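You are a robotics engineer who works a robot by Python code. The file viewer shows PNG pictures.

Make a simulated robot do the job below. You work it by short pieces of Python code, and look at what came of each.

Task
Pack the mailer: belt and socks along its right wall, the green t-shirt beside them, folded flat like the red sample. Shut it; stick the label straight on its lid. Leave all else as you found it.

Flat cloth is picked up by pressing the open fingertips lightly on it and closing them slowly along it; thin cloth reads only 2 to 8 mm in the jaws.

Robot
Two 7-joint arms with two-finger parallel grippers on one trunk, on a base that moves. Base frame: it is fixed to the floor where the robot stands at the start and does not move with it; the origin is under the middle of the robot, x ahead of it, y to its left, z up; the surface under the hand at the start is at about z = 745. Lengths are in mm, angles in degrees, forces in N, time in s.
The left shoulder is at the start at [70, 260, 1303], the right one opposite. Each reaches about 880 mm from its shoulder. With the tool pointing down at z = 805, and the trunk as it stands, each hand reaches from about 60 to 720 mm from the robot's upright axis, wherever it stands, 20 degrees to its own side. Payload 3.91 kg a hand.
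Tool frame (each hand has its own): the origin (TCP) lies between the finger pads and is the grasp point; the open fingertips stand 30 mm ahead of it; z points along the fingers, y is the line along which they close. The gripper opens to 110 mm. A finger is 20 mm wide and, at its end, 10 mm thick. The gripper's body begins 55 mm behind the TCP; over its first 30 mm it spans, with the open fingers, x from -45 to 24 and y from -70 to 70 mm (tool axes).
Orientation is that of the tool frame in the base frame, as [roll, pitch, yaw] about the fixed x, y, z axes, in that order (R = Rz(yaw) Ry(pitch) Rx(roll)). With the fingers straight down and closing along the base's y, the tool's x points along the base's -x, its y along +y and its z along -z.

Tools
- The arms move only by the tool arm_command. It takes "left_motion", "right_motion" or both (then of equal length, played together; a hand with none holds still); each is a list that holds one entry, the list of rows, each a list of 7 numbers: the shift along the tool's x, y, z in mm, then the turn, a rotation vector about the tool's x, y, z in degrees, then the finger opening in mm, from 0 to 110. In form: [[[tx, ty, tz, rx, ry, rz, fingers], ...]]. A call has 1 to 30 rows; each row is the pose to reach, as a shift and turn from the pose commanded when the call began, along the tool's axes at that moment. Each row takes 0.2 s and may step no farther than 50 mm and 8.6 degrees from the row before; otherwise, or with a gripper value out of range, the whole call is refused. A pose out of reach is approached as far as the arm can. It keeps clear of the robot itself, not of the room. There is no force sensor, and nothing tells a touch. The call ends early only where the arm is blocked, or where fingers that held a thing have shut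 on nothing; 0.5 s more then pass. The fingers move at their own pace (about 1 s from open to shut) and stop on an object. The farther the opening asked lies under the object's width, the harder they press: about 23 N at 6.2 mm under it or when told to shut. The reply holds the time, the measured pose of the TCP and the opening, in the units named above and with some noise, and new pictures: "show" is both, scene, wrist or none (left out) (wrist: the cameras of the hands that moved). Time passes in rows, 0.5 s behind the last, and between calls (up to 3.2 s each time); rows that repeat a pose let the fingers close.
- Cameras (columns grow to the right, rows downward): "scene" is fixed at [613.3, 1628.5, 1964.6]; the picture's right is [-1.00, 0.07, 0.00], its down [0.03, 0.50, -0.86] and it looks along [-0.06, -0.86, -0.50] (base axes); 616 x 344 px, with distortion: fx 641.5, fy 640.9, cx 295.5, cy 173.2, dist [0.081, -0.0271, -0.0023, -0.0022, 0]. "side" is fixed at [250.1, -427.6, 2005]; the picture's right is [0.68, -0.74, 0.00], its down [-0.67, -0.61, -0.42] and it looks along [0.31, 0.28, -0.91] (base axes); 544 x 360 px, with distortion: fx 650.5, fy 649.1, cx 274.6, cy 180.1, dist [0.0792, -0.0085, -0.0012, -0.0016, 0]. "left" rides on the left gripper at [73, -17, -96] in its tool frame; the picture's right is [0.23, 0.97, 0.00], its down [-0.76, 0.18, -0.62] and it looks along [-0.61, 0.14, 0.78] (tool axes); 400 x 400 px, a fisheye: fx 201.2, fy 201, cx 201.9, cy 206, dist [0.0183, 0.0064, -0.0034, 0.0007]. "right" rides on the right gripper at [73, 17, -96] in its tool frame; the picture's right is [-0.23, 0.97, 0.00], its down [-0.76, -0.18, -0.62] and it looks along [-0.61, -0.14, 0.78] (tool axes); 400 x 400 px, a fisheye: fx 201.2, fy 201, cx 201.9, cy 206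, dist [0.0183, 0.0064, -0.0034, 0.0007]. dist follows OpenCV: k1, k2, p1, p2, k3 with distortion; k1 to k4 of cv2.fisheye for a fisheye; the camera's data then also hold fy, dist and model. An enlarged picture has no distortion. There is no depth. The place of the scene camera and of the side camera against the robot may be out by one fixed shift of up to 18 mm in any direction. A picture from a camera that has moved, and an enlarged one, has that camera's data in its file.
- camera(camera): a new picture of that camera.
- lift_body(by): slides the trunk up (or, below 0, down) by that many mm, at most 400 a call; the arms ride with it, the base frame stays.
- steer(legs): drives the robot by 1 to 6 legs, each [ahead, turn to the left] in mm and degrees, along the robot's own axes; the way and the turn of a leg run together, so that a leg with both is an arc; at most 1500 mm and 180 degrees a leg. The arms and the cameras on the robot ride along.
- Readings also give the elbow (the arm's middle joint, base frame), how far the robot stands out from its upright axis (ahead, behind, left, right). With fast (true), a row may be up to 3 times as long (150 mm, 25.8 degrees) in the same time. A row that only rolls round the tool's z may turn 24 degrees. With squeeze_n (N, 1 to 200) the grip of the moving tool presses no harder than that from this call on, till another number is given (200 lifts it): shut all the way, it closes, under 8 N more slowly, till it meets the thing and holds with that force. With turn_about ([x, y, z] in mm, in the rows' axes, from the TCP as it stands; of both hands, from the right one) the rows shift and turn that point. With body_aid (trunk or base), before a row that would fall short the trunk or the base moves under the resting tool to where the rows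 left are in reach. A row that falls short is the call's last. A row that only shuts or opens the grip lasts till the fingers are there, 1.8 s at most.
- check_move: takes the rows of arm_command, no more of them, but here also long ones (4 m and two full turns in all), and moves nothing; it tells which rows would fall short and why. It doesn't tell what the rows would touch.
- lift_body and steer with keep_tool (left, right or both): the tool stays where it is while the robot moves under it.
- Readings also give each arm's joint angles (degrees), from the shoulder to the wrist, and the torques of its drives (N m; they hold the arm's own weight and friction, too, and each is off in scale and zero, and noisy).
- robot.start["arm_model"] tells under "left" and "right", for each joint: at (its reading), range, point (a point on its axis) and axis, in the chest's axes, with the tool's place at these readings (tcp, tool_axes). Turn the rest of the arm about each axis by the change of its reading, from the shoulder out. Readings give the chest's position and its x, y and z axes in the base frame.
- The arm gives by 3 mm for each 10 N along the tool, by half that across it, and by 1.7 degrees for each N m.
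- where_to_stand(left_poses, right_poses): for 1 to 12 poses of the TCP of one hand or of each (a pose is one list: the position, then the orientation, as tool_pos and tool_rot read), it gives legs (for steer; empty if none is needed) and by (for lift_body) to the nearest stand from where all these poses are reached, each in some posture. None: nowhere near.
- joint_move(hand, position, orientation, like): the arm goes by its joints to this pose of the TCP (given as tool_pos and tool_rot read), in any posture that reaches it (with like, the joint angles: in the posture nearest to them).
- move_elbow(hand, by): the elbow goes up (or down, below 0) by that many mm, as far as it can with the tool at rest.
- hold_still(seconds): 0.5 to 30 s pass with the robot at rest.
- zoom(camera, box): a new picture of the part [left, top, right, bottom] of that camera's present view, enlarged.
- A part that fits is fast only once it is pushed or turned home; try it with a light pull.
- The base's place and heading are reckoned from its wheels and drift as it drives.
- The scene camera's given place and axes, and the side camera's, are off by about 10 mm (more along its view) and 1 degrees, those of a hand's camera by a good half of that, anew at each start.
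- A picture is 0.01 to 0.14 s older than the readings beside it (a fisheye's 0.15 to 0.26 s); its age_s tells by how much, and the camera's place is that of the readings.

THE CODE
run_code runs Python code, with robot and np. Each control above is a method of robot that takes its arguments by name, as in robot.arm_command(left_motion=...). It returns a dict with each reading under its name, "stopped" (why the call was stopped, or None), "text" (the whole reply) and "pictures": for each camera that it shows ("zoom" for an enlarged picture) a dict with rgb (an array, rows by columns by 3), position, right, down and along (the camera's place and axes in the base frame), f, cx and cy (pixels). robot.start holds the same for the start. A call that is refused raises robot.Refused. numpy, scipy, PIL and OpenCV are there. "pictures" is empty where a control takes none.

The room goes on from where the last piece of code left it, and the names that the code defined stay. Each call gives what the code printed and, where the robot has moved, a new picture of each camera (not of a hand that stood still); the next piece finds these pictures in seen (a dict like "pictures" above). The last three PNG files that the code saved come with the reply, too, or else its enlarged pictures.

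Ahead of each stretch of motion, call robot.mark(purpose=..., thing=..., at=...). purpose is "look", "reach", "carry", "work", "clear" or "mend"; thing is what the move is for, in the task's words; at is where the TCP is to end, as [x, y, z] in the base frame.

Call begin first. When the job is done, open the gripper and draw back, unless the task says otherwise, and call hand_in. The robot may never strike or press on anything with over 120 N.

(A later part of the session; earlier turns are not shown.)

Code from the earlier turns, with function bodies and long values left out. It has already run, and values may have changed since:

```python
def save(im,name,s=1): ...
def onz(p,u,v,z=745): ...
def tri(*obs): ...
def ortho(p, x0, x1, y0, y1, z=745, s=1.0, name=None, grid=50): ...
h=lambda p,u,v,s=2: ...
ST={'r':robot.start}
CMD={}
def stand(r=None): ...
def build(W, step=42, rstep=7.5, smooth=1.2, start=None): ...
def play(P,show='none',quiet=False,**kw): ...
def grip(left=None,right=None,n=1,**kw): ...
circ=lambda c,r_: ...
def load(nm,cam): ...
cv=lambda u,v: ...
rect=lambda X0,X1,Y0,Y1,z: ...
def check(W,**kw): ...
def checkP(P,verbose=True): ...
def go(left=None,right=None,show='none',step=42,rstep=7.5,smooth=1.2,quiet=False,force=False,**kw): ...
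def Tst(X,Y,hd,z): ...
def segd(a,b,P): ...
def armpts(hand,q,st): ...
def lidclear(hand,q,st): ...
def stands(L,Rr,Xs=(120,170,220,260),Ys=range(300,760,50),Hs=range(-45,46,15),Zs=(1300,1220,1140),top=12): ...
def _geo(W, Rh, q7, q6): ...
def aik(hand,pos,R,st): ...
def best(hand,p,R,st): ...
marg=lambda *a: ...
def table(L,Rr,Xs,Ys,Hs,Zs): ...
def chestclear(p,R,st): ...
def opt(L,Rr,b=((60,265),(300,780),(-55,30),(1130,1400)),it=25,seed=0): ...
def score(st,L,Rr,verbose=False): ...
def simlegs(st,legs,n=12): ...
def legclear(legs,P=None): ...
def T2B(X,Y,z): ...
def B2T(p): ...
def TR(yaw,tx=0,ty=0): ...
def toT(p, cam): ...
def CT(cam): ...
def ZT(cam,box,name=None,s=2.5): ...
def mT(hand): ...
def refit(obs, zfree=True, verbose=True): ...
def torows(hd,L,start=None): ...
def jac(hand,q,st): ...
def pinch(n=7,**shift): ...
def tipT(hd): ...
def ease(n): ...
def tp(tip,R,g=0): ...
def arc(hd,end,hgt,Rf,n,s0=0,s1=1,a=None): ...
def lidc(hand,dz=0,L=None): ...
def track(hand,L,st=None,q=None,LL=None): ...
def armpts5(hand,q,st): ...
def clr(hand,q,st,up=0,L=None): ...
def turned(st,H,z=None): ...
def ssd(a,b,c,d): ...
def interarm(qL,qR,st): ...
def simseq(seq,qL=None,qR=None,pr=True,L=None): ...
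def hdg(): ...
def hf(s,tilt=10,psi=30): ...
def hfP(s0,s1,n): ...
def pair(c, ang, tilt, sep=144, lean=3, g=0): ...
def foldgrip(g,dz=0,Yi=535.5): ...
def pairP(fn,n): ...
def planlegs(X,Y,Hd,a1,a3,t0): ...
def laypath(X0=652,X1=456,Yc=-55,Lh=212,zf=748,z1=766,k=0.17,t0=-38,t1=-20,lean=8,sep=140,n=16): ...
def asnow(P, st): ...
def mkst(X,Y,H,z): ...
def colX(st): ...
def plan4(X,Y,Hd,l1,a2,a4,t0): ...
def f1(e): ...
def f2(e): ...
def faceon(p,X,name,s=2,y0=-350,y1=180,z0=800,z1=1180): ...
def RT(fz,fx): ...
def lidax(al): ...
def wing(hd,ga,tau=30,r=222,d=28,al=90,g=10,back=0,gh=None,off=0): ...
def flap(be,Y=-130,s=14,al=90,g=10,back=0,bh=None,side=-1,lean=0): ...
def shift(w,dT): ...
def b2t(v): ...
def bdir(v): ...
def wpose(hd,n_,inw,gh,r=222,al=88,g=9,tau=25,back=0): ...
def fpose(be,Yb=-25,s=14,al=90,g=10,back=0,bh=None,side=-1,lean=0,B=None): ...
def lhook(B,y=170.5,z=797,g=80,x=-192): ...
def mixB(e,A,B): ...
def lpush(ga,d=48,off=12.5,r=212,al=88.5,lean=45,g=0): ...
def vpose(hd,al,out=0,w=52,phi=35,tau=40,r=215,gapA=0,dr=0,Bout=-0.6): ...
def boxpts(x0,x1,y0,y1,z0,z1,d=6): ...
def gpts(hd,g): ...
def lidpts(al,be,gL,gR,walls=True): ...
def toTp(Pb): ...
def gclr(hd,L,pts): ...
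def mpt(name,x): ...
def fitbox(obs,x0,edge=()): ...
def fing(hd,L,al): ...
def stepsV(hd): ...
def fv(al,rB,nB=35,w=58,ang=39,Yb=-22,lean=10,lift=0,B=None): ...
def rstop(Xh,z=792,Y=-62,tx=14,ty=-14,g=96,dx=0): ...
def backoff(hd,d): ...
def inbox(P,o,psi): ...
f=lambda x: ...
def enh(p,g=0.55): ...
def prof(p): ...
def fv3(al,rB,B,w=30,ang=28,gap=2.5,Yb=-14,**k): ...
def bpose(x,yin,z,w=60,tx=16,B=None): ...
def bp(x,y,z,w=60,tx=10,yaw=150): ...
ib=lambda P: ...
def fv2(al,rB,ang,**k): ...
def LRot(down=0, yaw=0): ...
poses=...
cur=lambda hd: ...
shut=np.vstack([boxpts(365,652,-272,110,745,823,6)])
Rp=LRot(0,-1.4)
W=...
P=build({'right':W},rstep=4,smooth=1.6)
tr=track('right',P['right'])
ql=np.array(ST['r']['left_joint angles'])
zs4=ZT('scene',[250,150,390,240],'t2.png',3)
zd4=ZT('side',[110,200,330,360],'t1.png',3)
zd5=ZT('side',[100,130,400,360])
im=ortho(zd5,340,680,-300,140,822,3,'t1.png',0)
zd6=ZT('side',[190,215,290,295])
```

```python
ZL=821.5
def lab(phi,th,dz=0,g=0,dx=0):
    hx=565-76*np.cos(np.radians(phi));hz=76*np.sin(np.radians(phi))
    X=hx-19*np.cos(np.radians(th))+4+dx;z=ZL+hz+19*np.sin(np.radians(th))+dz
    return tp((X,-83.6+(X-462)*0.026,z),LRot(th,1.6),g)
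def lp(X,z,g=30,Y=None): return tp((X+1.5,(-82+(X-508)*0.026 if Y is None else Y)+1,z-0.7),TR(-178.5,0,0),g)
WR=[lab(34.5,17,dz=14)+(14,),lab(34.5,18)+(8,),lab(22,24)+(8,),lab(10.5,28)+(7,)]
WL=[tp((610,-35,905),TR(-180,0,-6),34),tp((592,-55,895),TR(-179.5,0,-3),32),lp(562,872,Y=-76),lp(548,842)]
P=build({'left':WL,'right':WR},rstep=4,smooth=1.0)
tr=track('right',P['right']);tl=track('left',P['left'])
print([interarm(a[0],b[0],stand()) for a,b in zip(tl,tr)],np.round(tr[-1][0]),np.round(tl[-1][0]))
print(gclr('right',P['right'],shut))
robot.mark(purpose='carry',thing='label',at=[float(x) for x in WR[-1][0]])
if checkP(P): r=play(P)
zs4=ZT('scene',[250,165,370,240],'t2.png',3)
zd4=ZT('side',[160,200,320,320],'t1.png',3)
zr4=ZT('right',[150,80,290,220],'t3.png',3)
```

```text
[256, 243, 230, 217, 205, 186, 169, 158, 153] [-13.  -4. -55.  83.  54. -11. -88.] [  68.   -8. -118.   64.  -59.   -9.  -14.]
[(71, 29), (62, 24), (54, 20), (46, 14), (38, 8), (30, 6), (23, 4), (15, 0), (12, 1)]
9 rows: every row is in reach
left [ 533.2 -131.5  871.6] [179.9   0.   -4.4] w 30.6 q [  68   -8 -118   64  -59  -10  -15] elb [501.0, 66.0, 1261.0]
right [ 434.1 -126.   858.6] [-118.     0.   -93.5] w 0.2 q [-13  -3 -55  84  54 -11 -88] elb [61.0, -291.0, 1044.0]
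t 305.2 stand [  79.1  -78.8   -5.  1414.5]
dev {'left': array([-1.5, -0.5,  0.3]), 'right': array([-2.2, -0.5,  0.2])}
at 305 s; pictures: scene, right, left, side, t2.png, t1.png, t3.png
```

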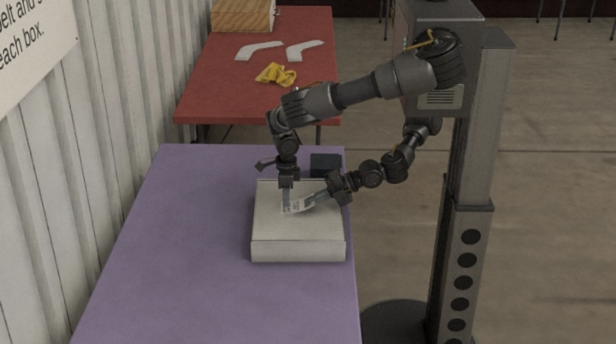

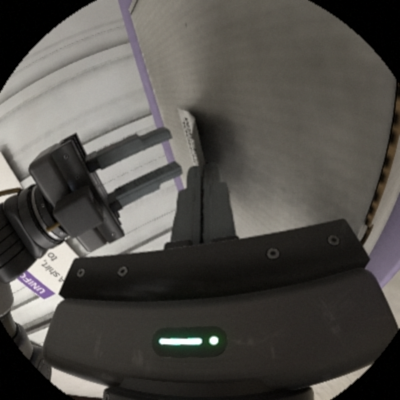

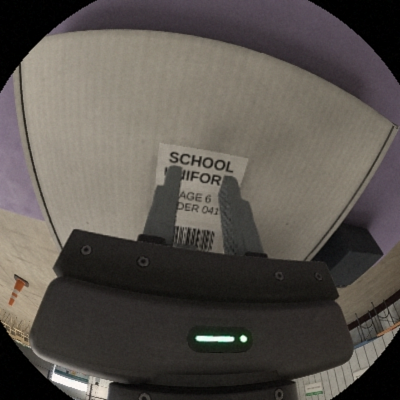

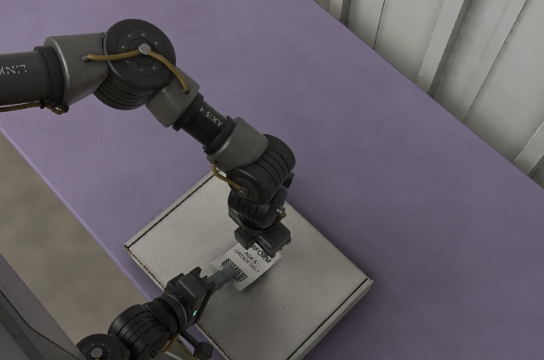

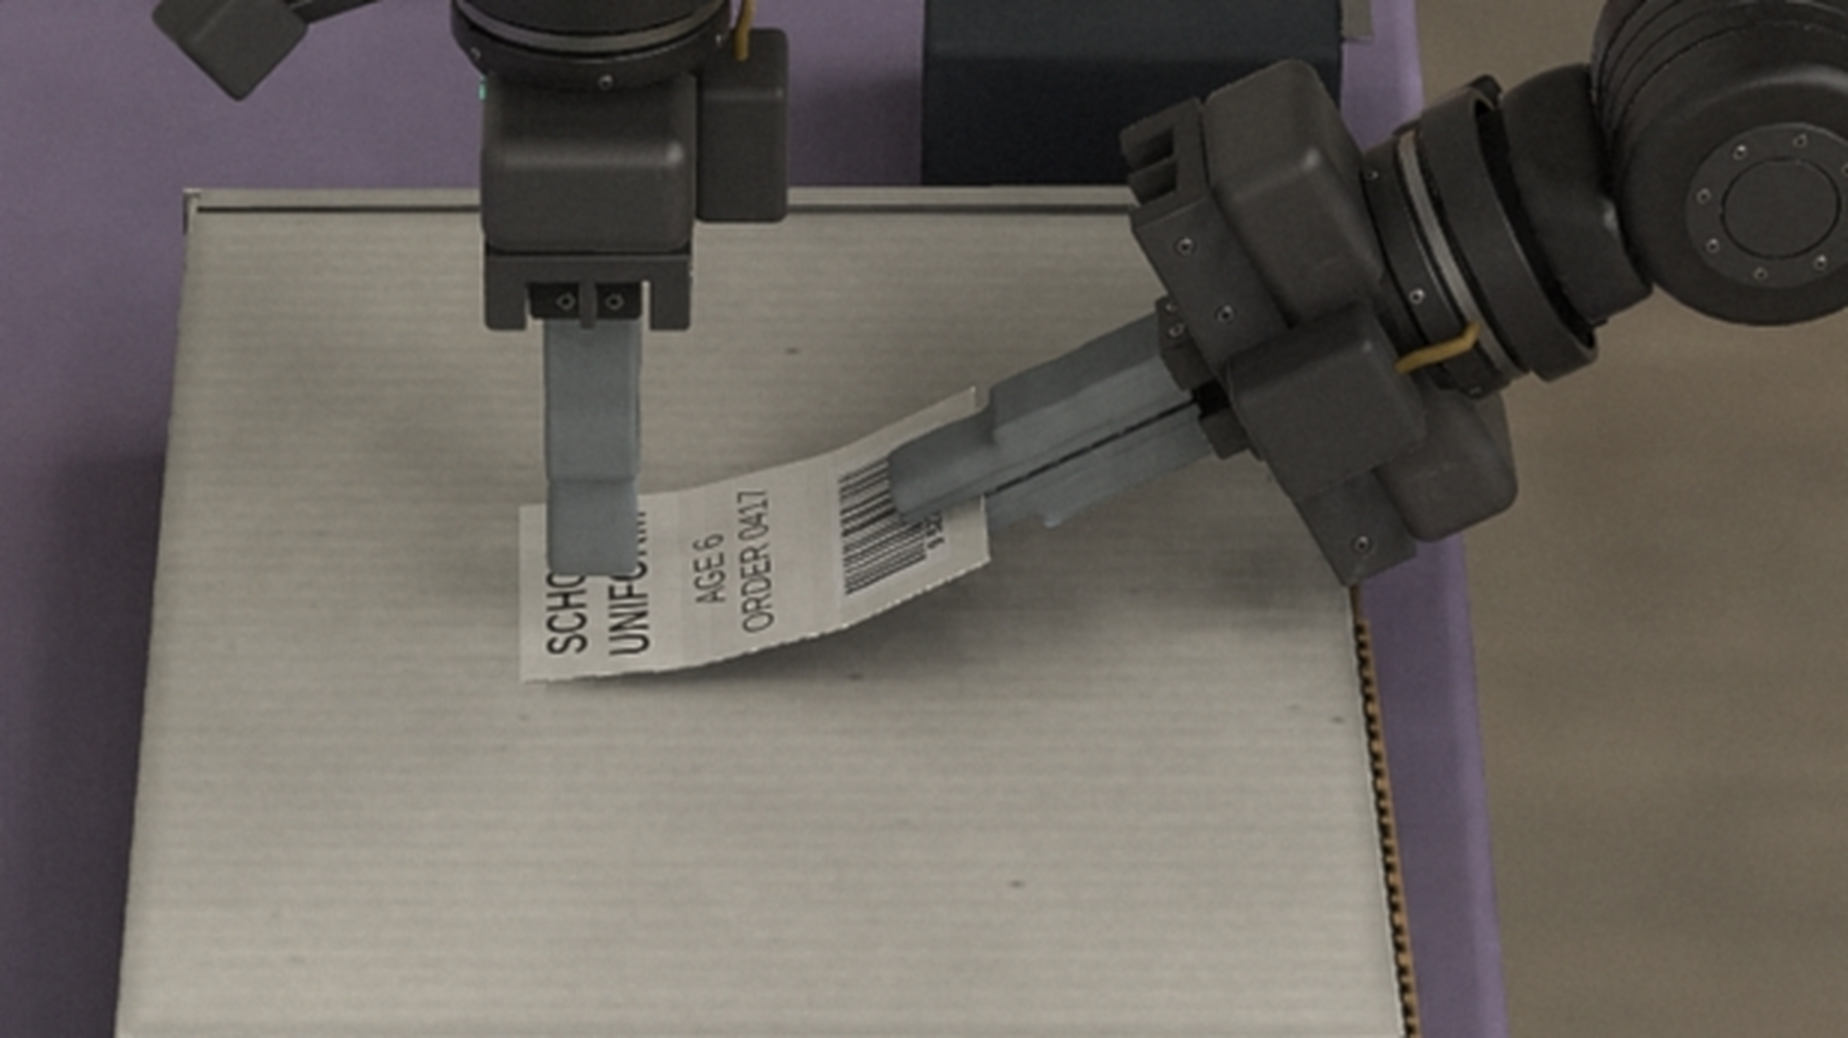

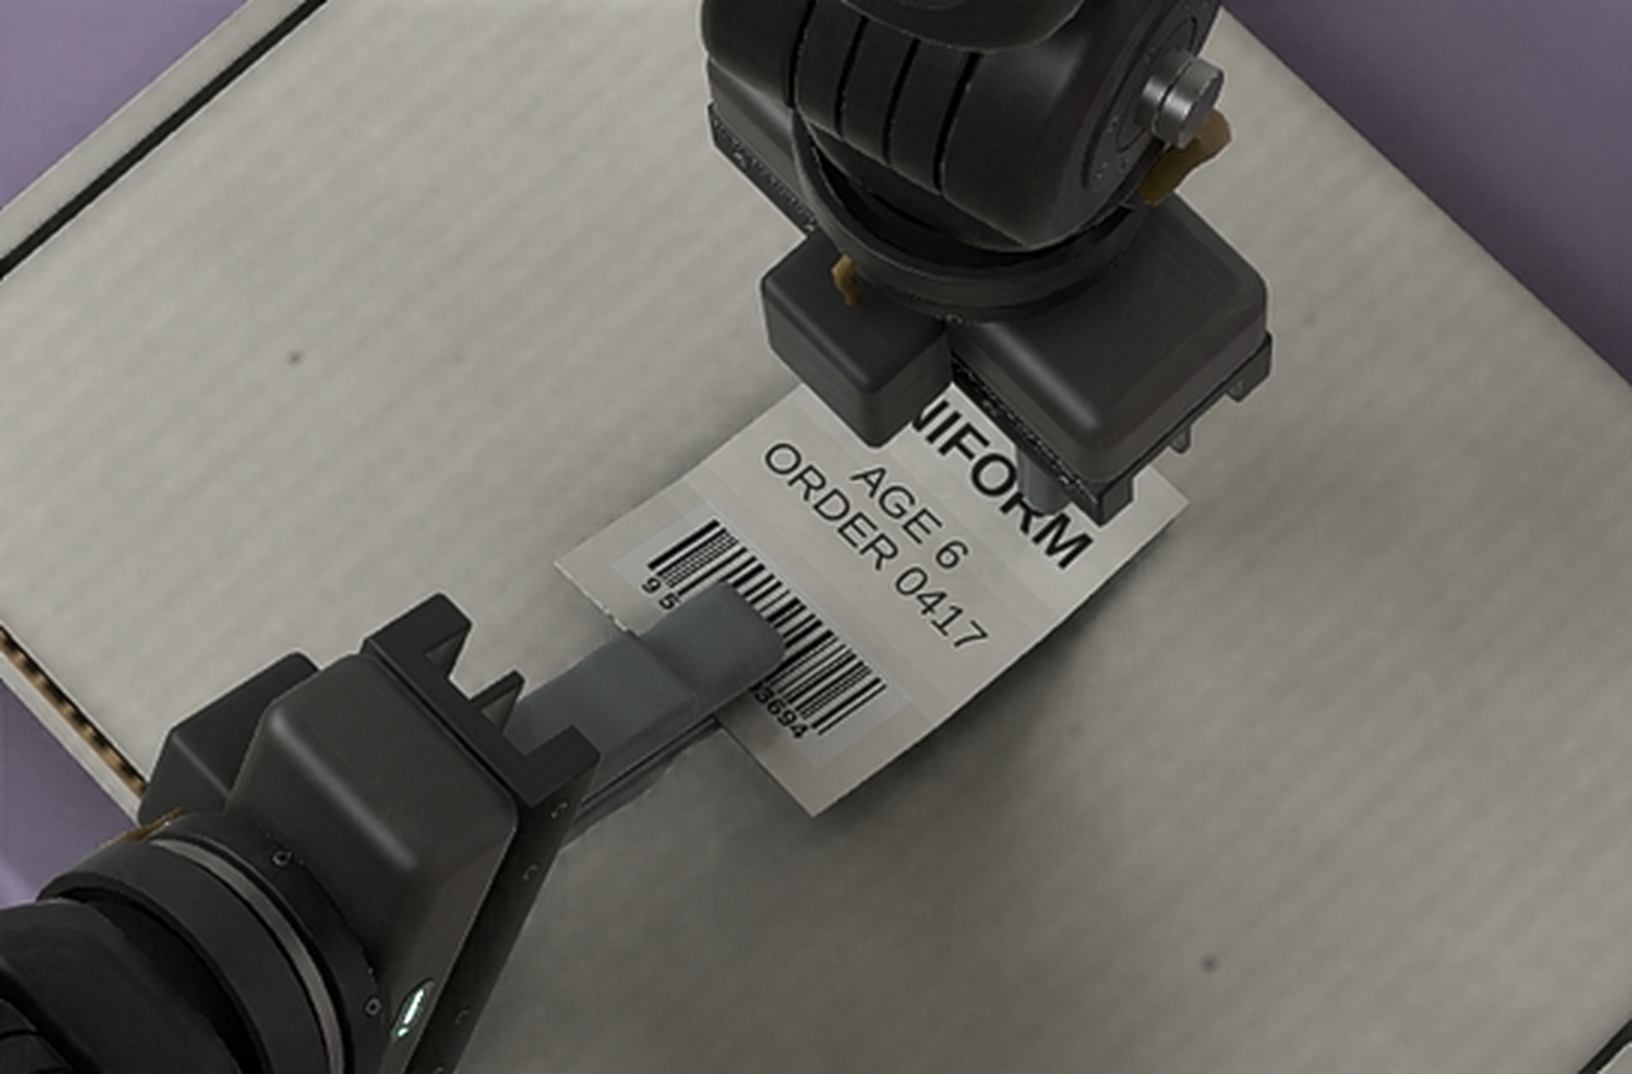

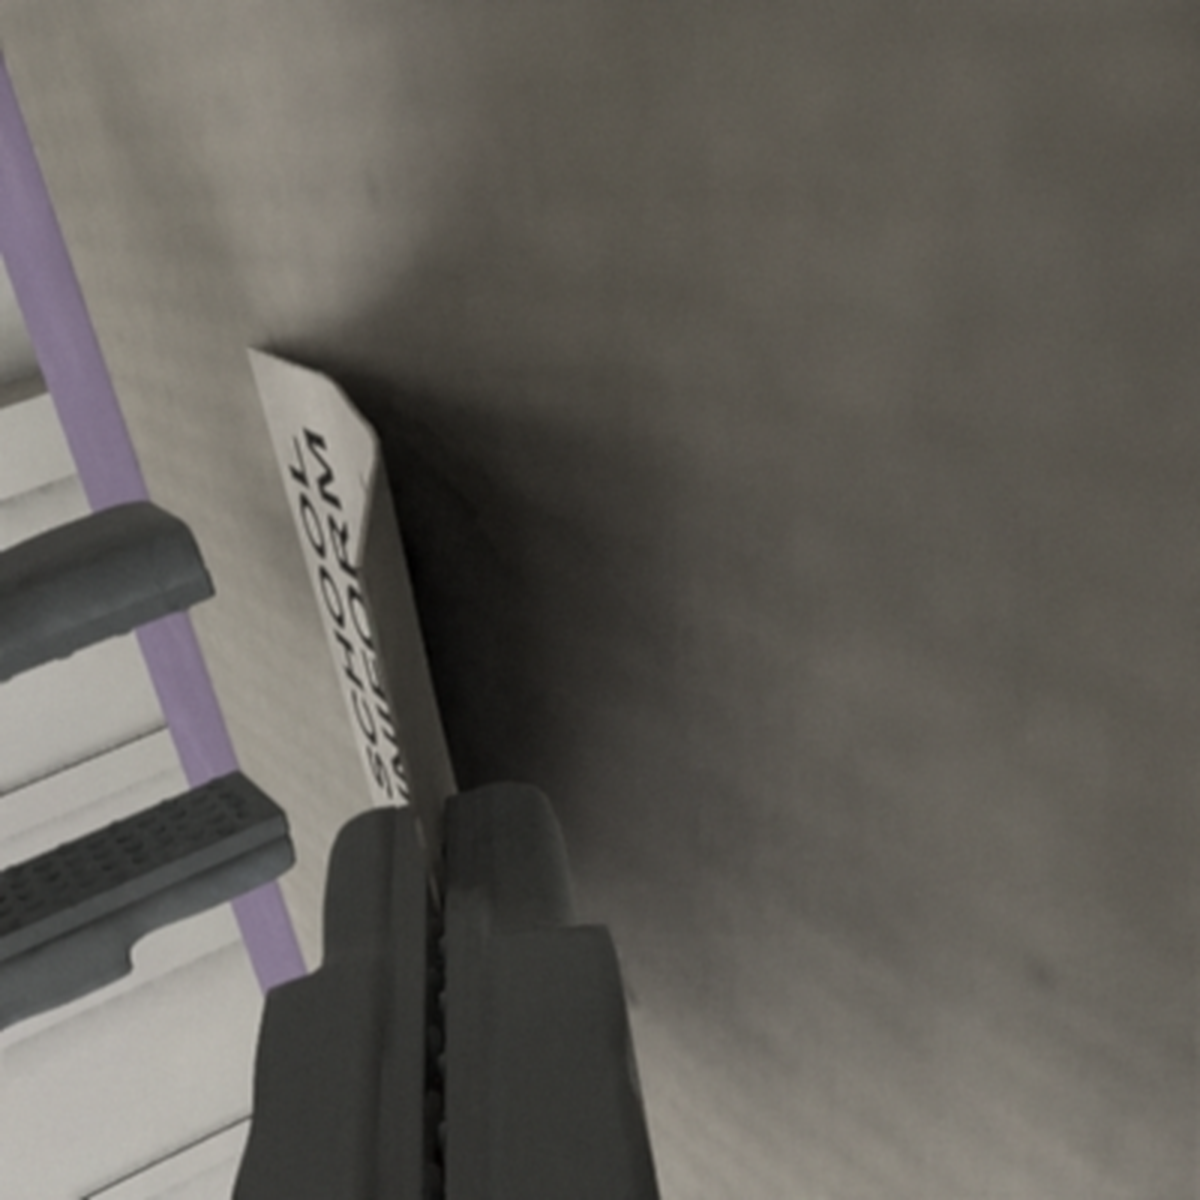

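```python
for nm,a,b in [('farR',(1188,502),(519,506)),('nearL',(555,565),(989,560)),('nearR',(813,817),(974,387))]:
    print(nm,tri(h(zd4,*a,3),h(zs4,*b,3)))
print(onz(*h(zs4,520,682,3),822.5),onz(*h(zs4,519,506,3),822.5))
robot.mark(purpose='work',thing='label',at=[float(x) for x in lp(547,820.3)[0]])
r=go(left=[lp(547,828)+(10,),lp(547,820.3)+(3,)],smooth=0.6)
zs4=ZT('scene',[250,165,370,240],'t2.png',3)
zr4=ZT('right',[150,80,290,220],'t3.png',3)
```

```text
farR (array([ 565.9, -117.2,  820.8]), [0.5, 0.5])
nearL (array([454.2, -46.2, 852.3]), [0.6, 0.6])
nearR (array([ 457.6, -121.9,  852.6]), [0.3, 0.3])
[563.1 -38.6 822.5] [ 566.3 -114.7  822.5]
left [ 532.3 -131.1  851.2] [179.9  -0.1  -4.3] w 30.7 q [  65   -9 -119   60  -57  -10  -17] elb [492.0, 60.0, 1246.9]
t 306.5 stand [  78.9  -78.8   -5.  1414.5]
dev {'left': array([-1.4, -0.2,  1.6])}
at 306 s; pictures: scene, left, side, t2.png, t3.png
```

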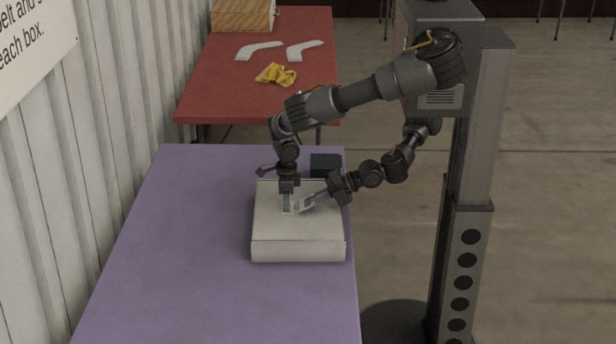

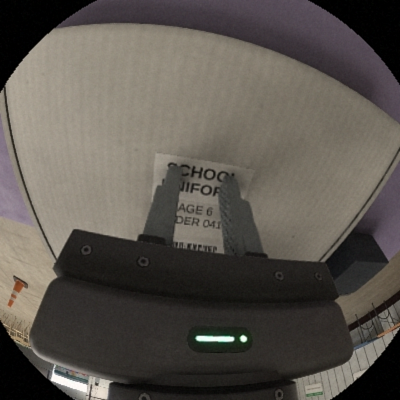

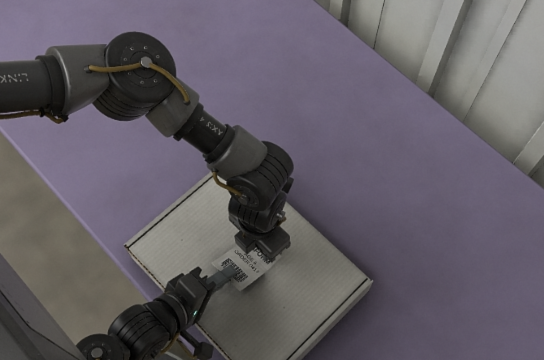

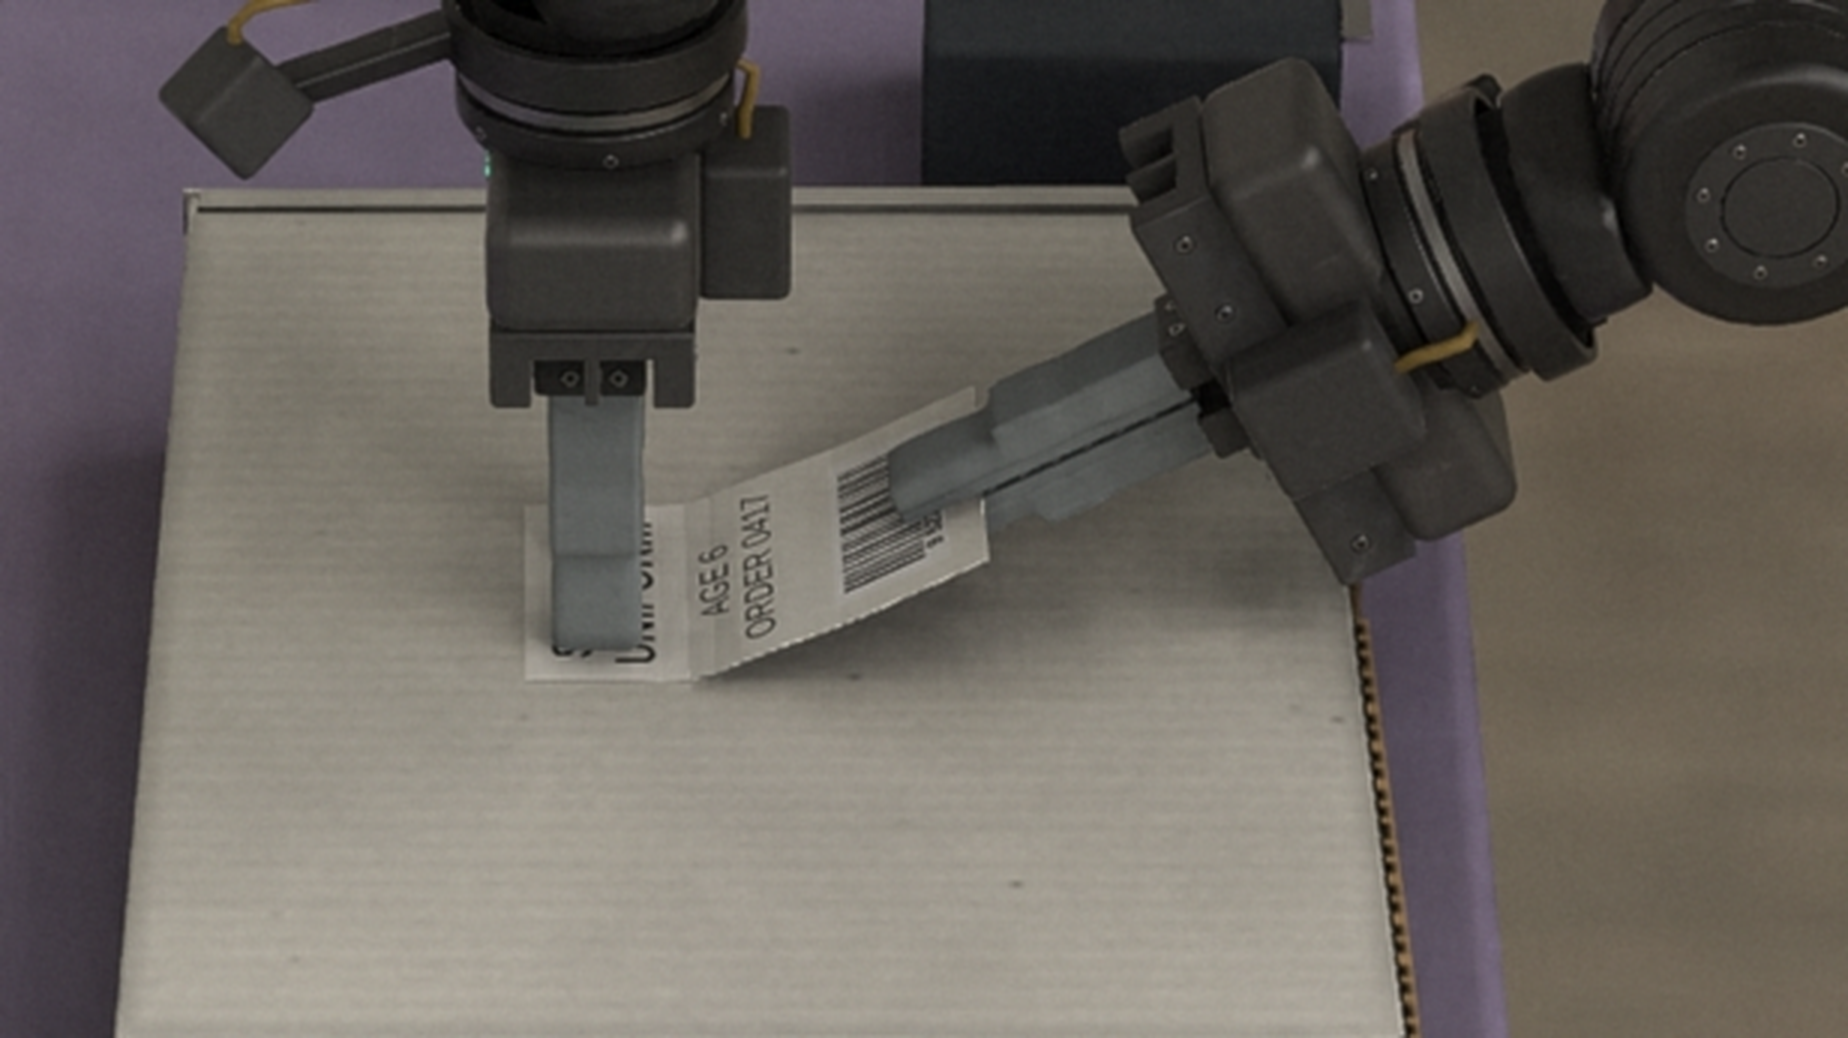

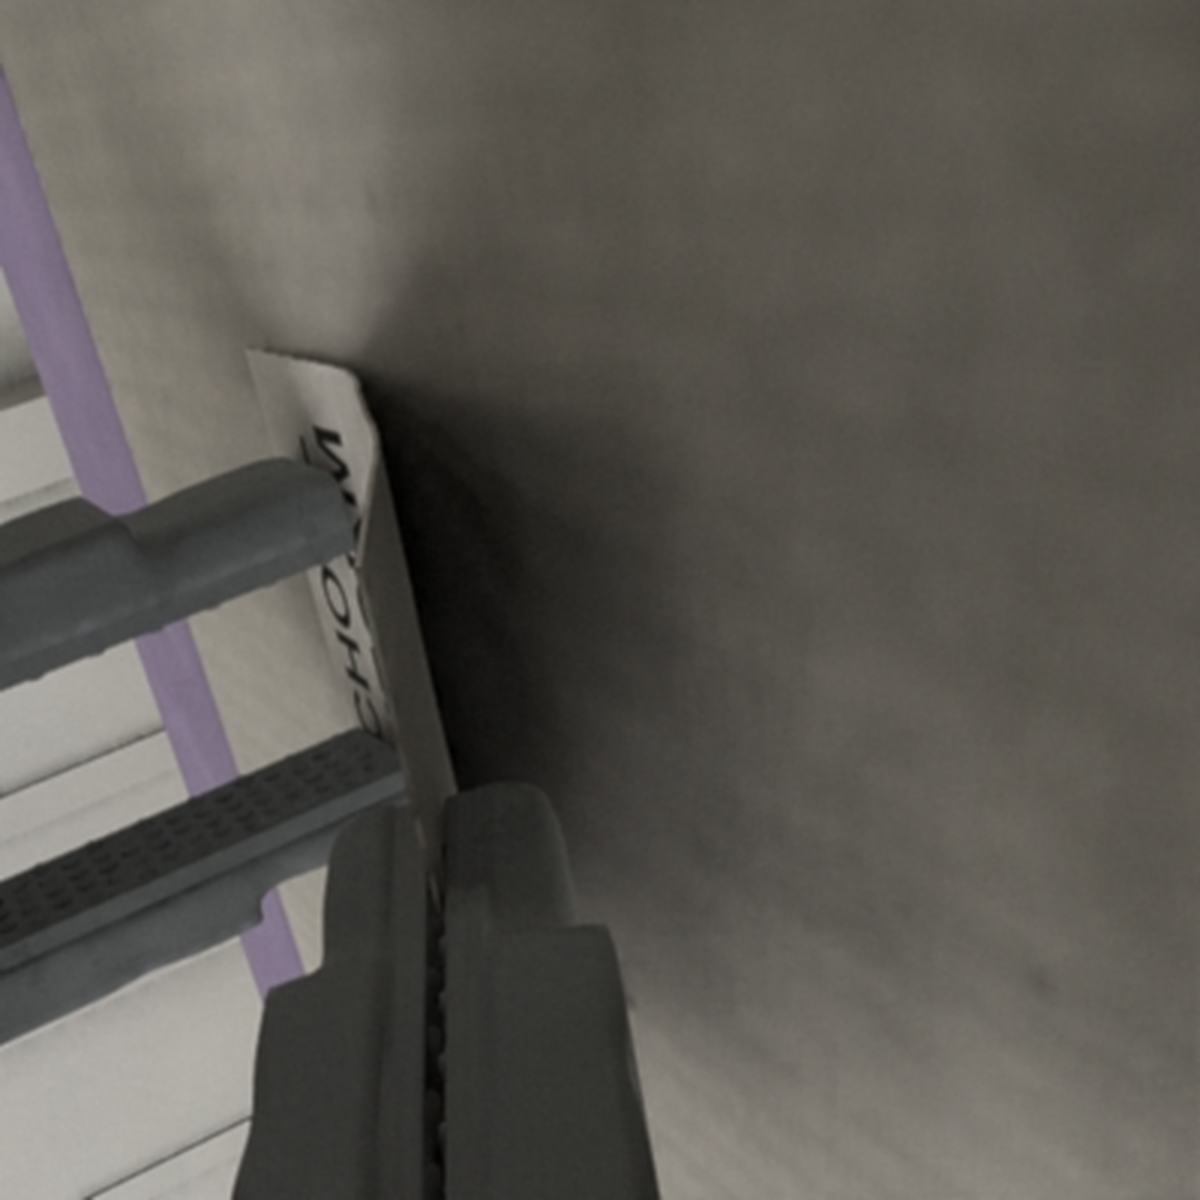

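```python
p,R=CMD['right']
robot.mark(purpose='clear',thing='label',at=[float(x) for x in (p-95*R[:,2]+[0,0,15])])
r=go(left=[lp(547,818.8)],right=[(p,R,12)],smooth=0.5)
WR=[(p-26*R[:,2],R,14,12),shift((p-60*R[:,2],R,20),(0,-8,4))+(24,),shift((p-130*R[:,2],R,30),(0,-70,20))+(36,)]
r=go(right=WR,smooth=1.0)
zs4=ZT('scene',[250,165,370,240],'t2.png',3)
zd4=ZT('side',[160,200,320,320],'t1.png',3)
```

```text
left [ 532.3 -131.1  851.1] [179.9  -0.2  -4.3] w 30.6 q [  65   -9 -119   60  -57  -10  -17] elb [492.0, 60.0, 1246.9]
right [ 433.7 -126.   858.8] [-117.9   -0.1  -93.5] w 12.2 q [-13  -3 -55  84  54 -11 -88] elb [61.0, -291.0, 1044.0]
t 307.3 stand [  78.1  -78.7   -5.  1414.5]
dev {'left': array([-1.4, -0.2,  3. ]), 'right': array([-2.6, -0.5,  0.4])}
right [ 312.7 -188.6  940.7] [-118.2    0.1  -93.9] w 31.2 q [ -30   10  -62  114   62  -10 -102] elb [-54.0, -365.0, 1081.0]
t 309.5 stand [  78.4  -78.7   -5.  1414.5]
dev {'right': array([-2.4, -1.3,  1.3])}
at 310 s; pictures: scene, right, side, t2.png, t1.png
```

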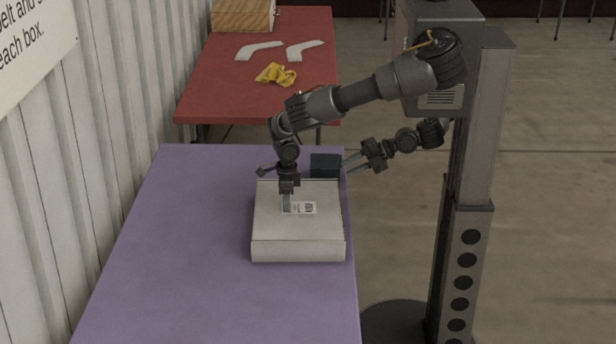

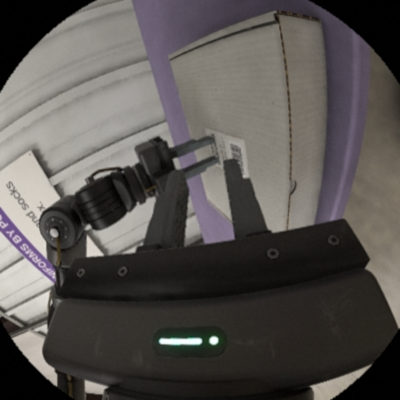

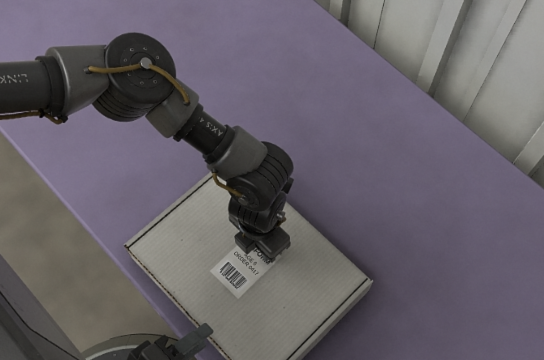

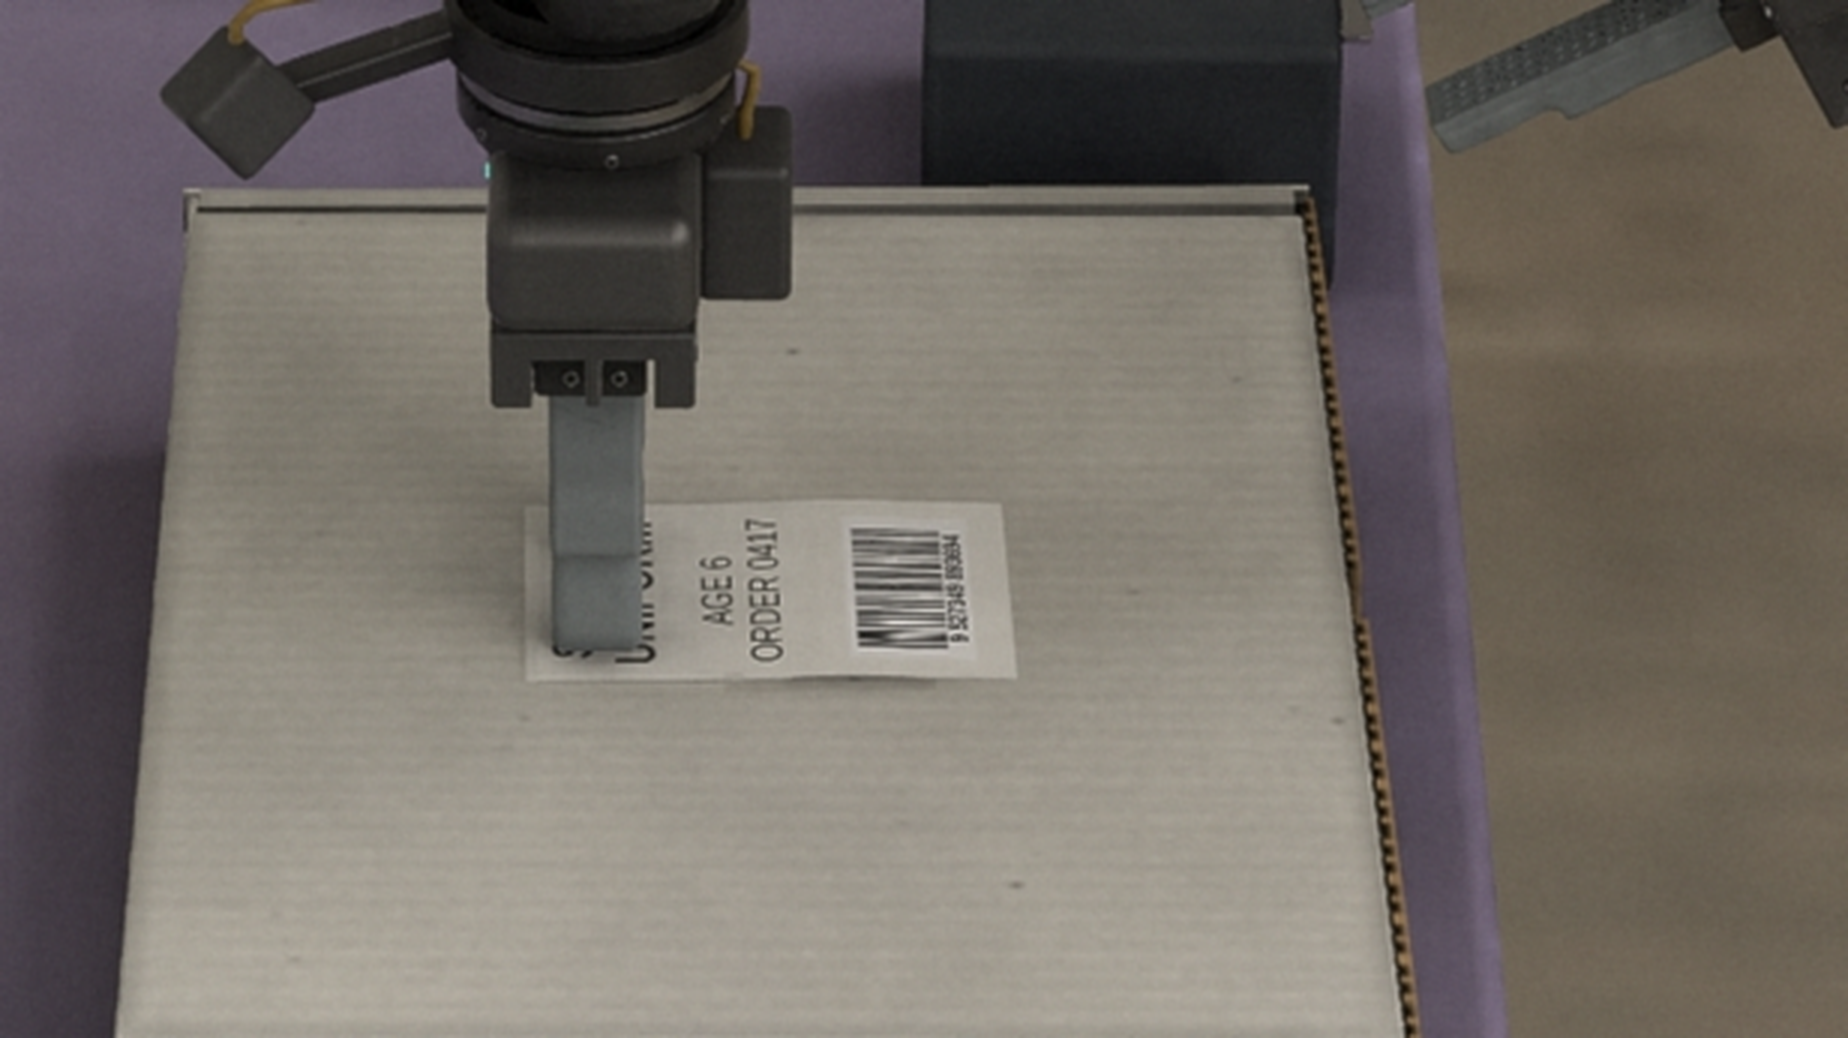

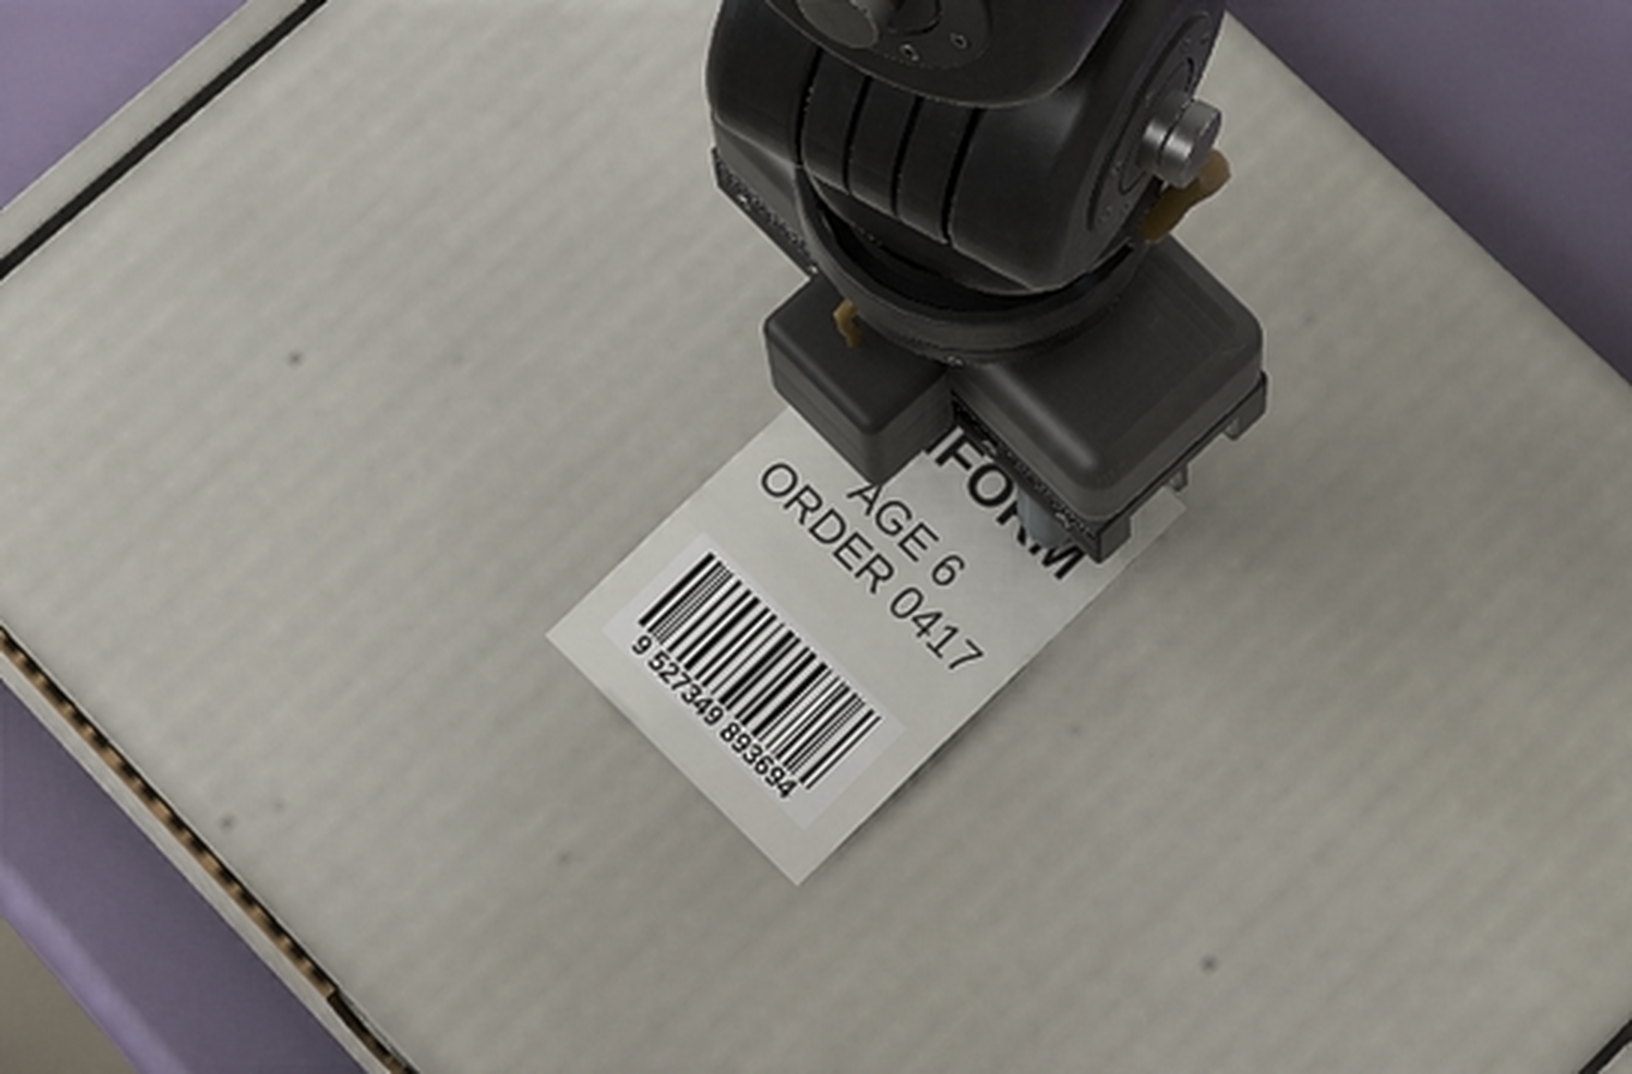

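```python
def dab(X0,X1,zp=818.0): return [lp(X0,828)+(9,),lp(X1,828)+(24,),lp(X1,828)+(24,0.5),lp(X1,zp)+(5,),lp(X1,zp)+(5,2.2)]
robot.mark(purpose='work',thing='label',at=[float(x) for x in lp(470,817.6)[0]])
P=build({'left':dab(547,506)},smooth=0.6)
for w in P['left']: print(np.round(B2T(w[0]+30*w[1][:,2]),1),end=' ')
print()
r=play(P)
r=go(left=dab(506,470,817.6),smooth=0.6)
zs4=ZT('scene',[265,185,335,225],'t2.png',3)
zr4=ZT('right',[180,100,280,200],'t3.png',3)
```

```text
[548.5 -80.  823.4] [537.4 -80.3 827.3] [516.  -80.8 827.3] [507.5 -81.1 826.8] [507.5 -81.1 822.6] [507.5 -81.1 818.3] [507.5 -81.1 817.3] [507.5 -81.1 817.3] [507.5 -81.1 817.3] 
left [ 490.4 -128.   849.8] [179.9  -0.1  -4.3] w 30.6 q [  64   -7 -118   69  -58  -16  -11] elb [492.0, 72.0, 1239.0]
t 311.4 stand [  78.6  -78.8   -5.  1414.5]
dev {'left': array([-2.4,  0.1,  2.5])}
left [ 455.  -125.8  849.1] [179.9  -0.1  -4.3] w 30.6 q [  63   -7 -119   76  -59  -20   -5] elb [490.0, 75.0, 1234.0]
t 313.1 stand [  78.8  -79.    -5.  1415.5]
dev {'left': array([-1.9, -0.3,  2.2])}
at 313 s; pictures: scene, left, side, t2.png, t3.png
```

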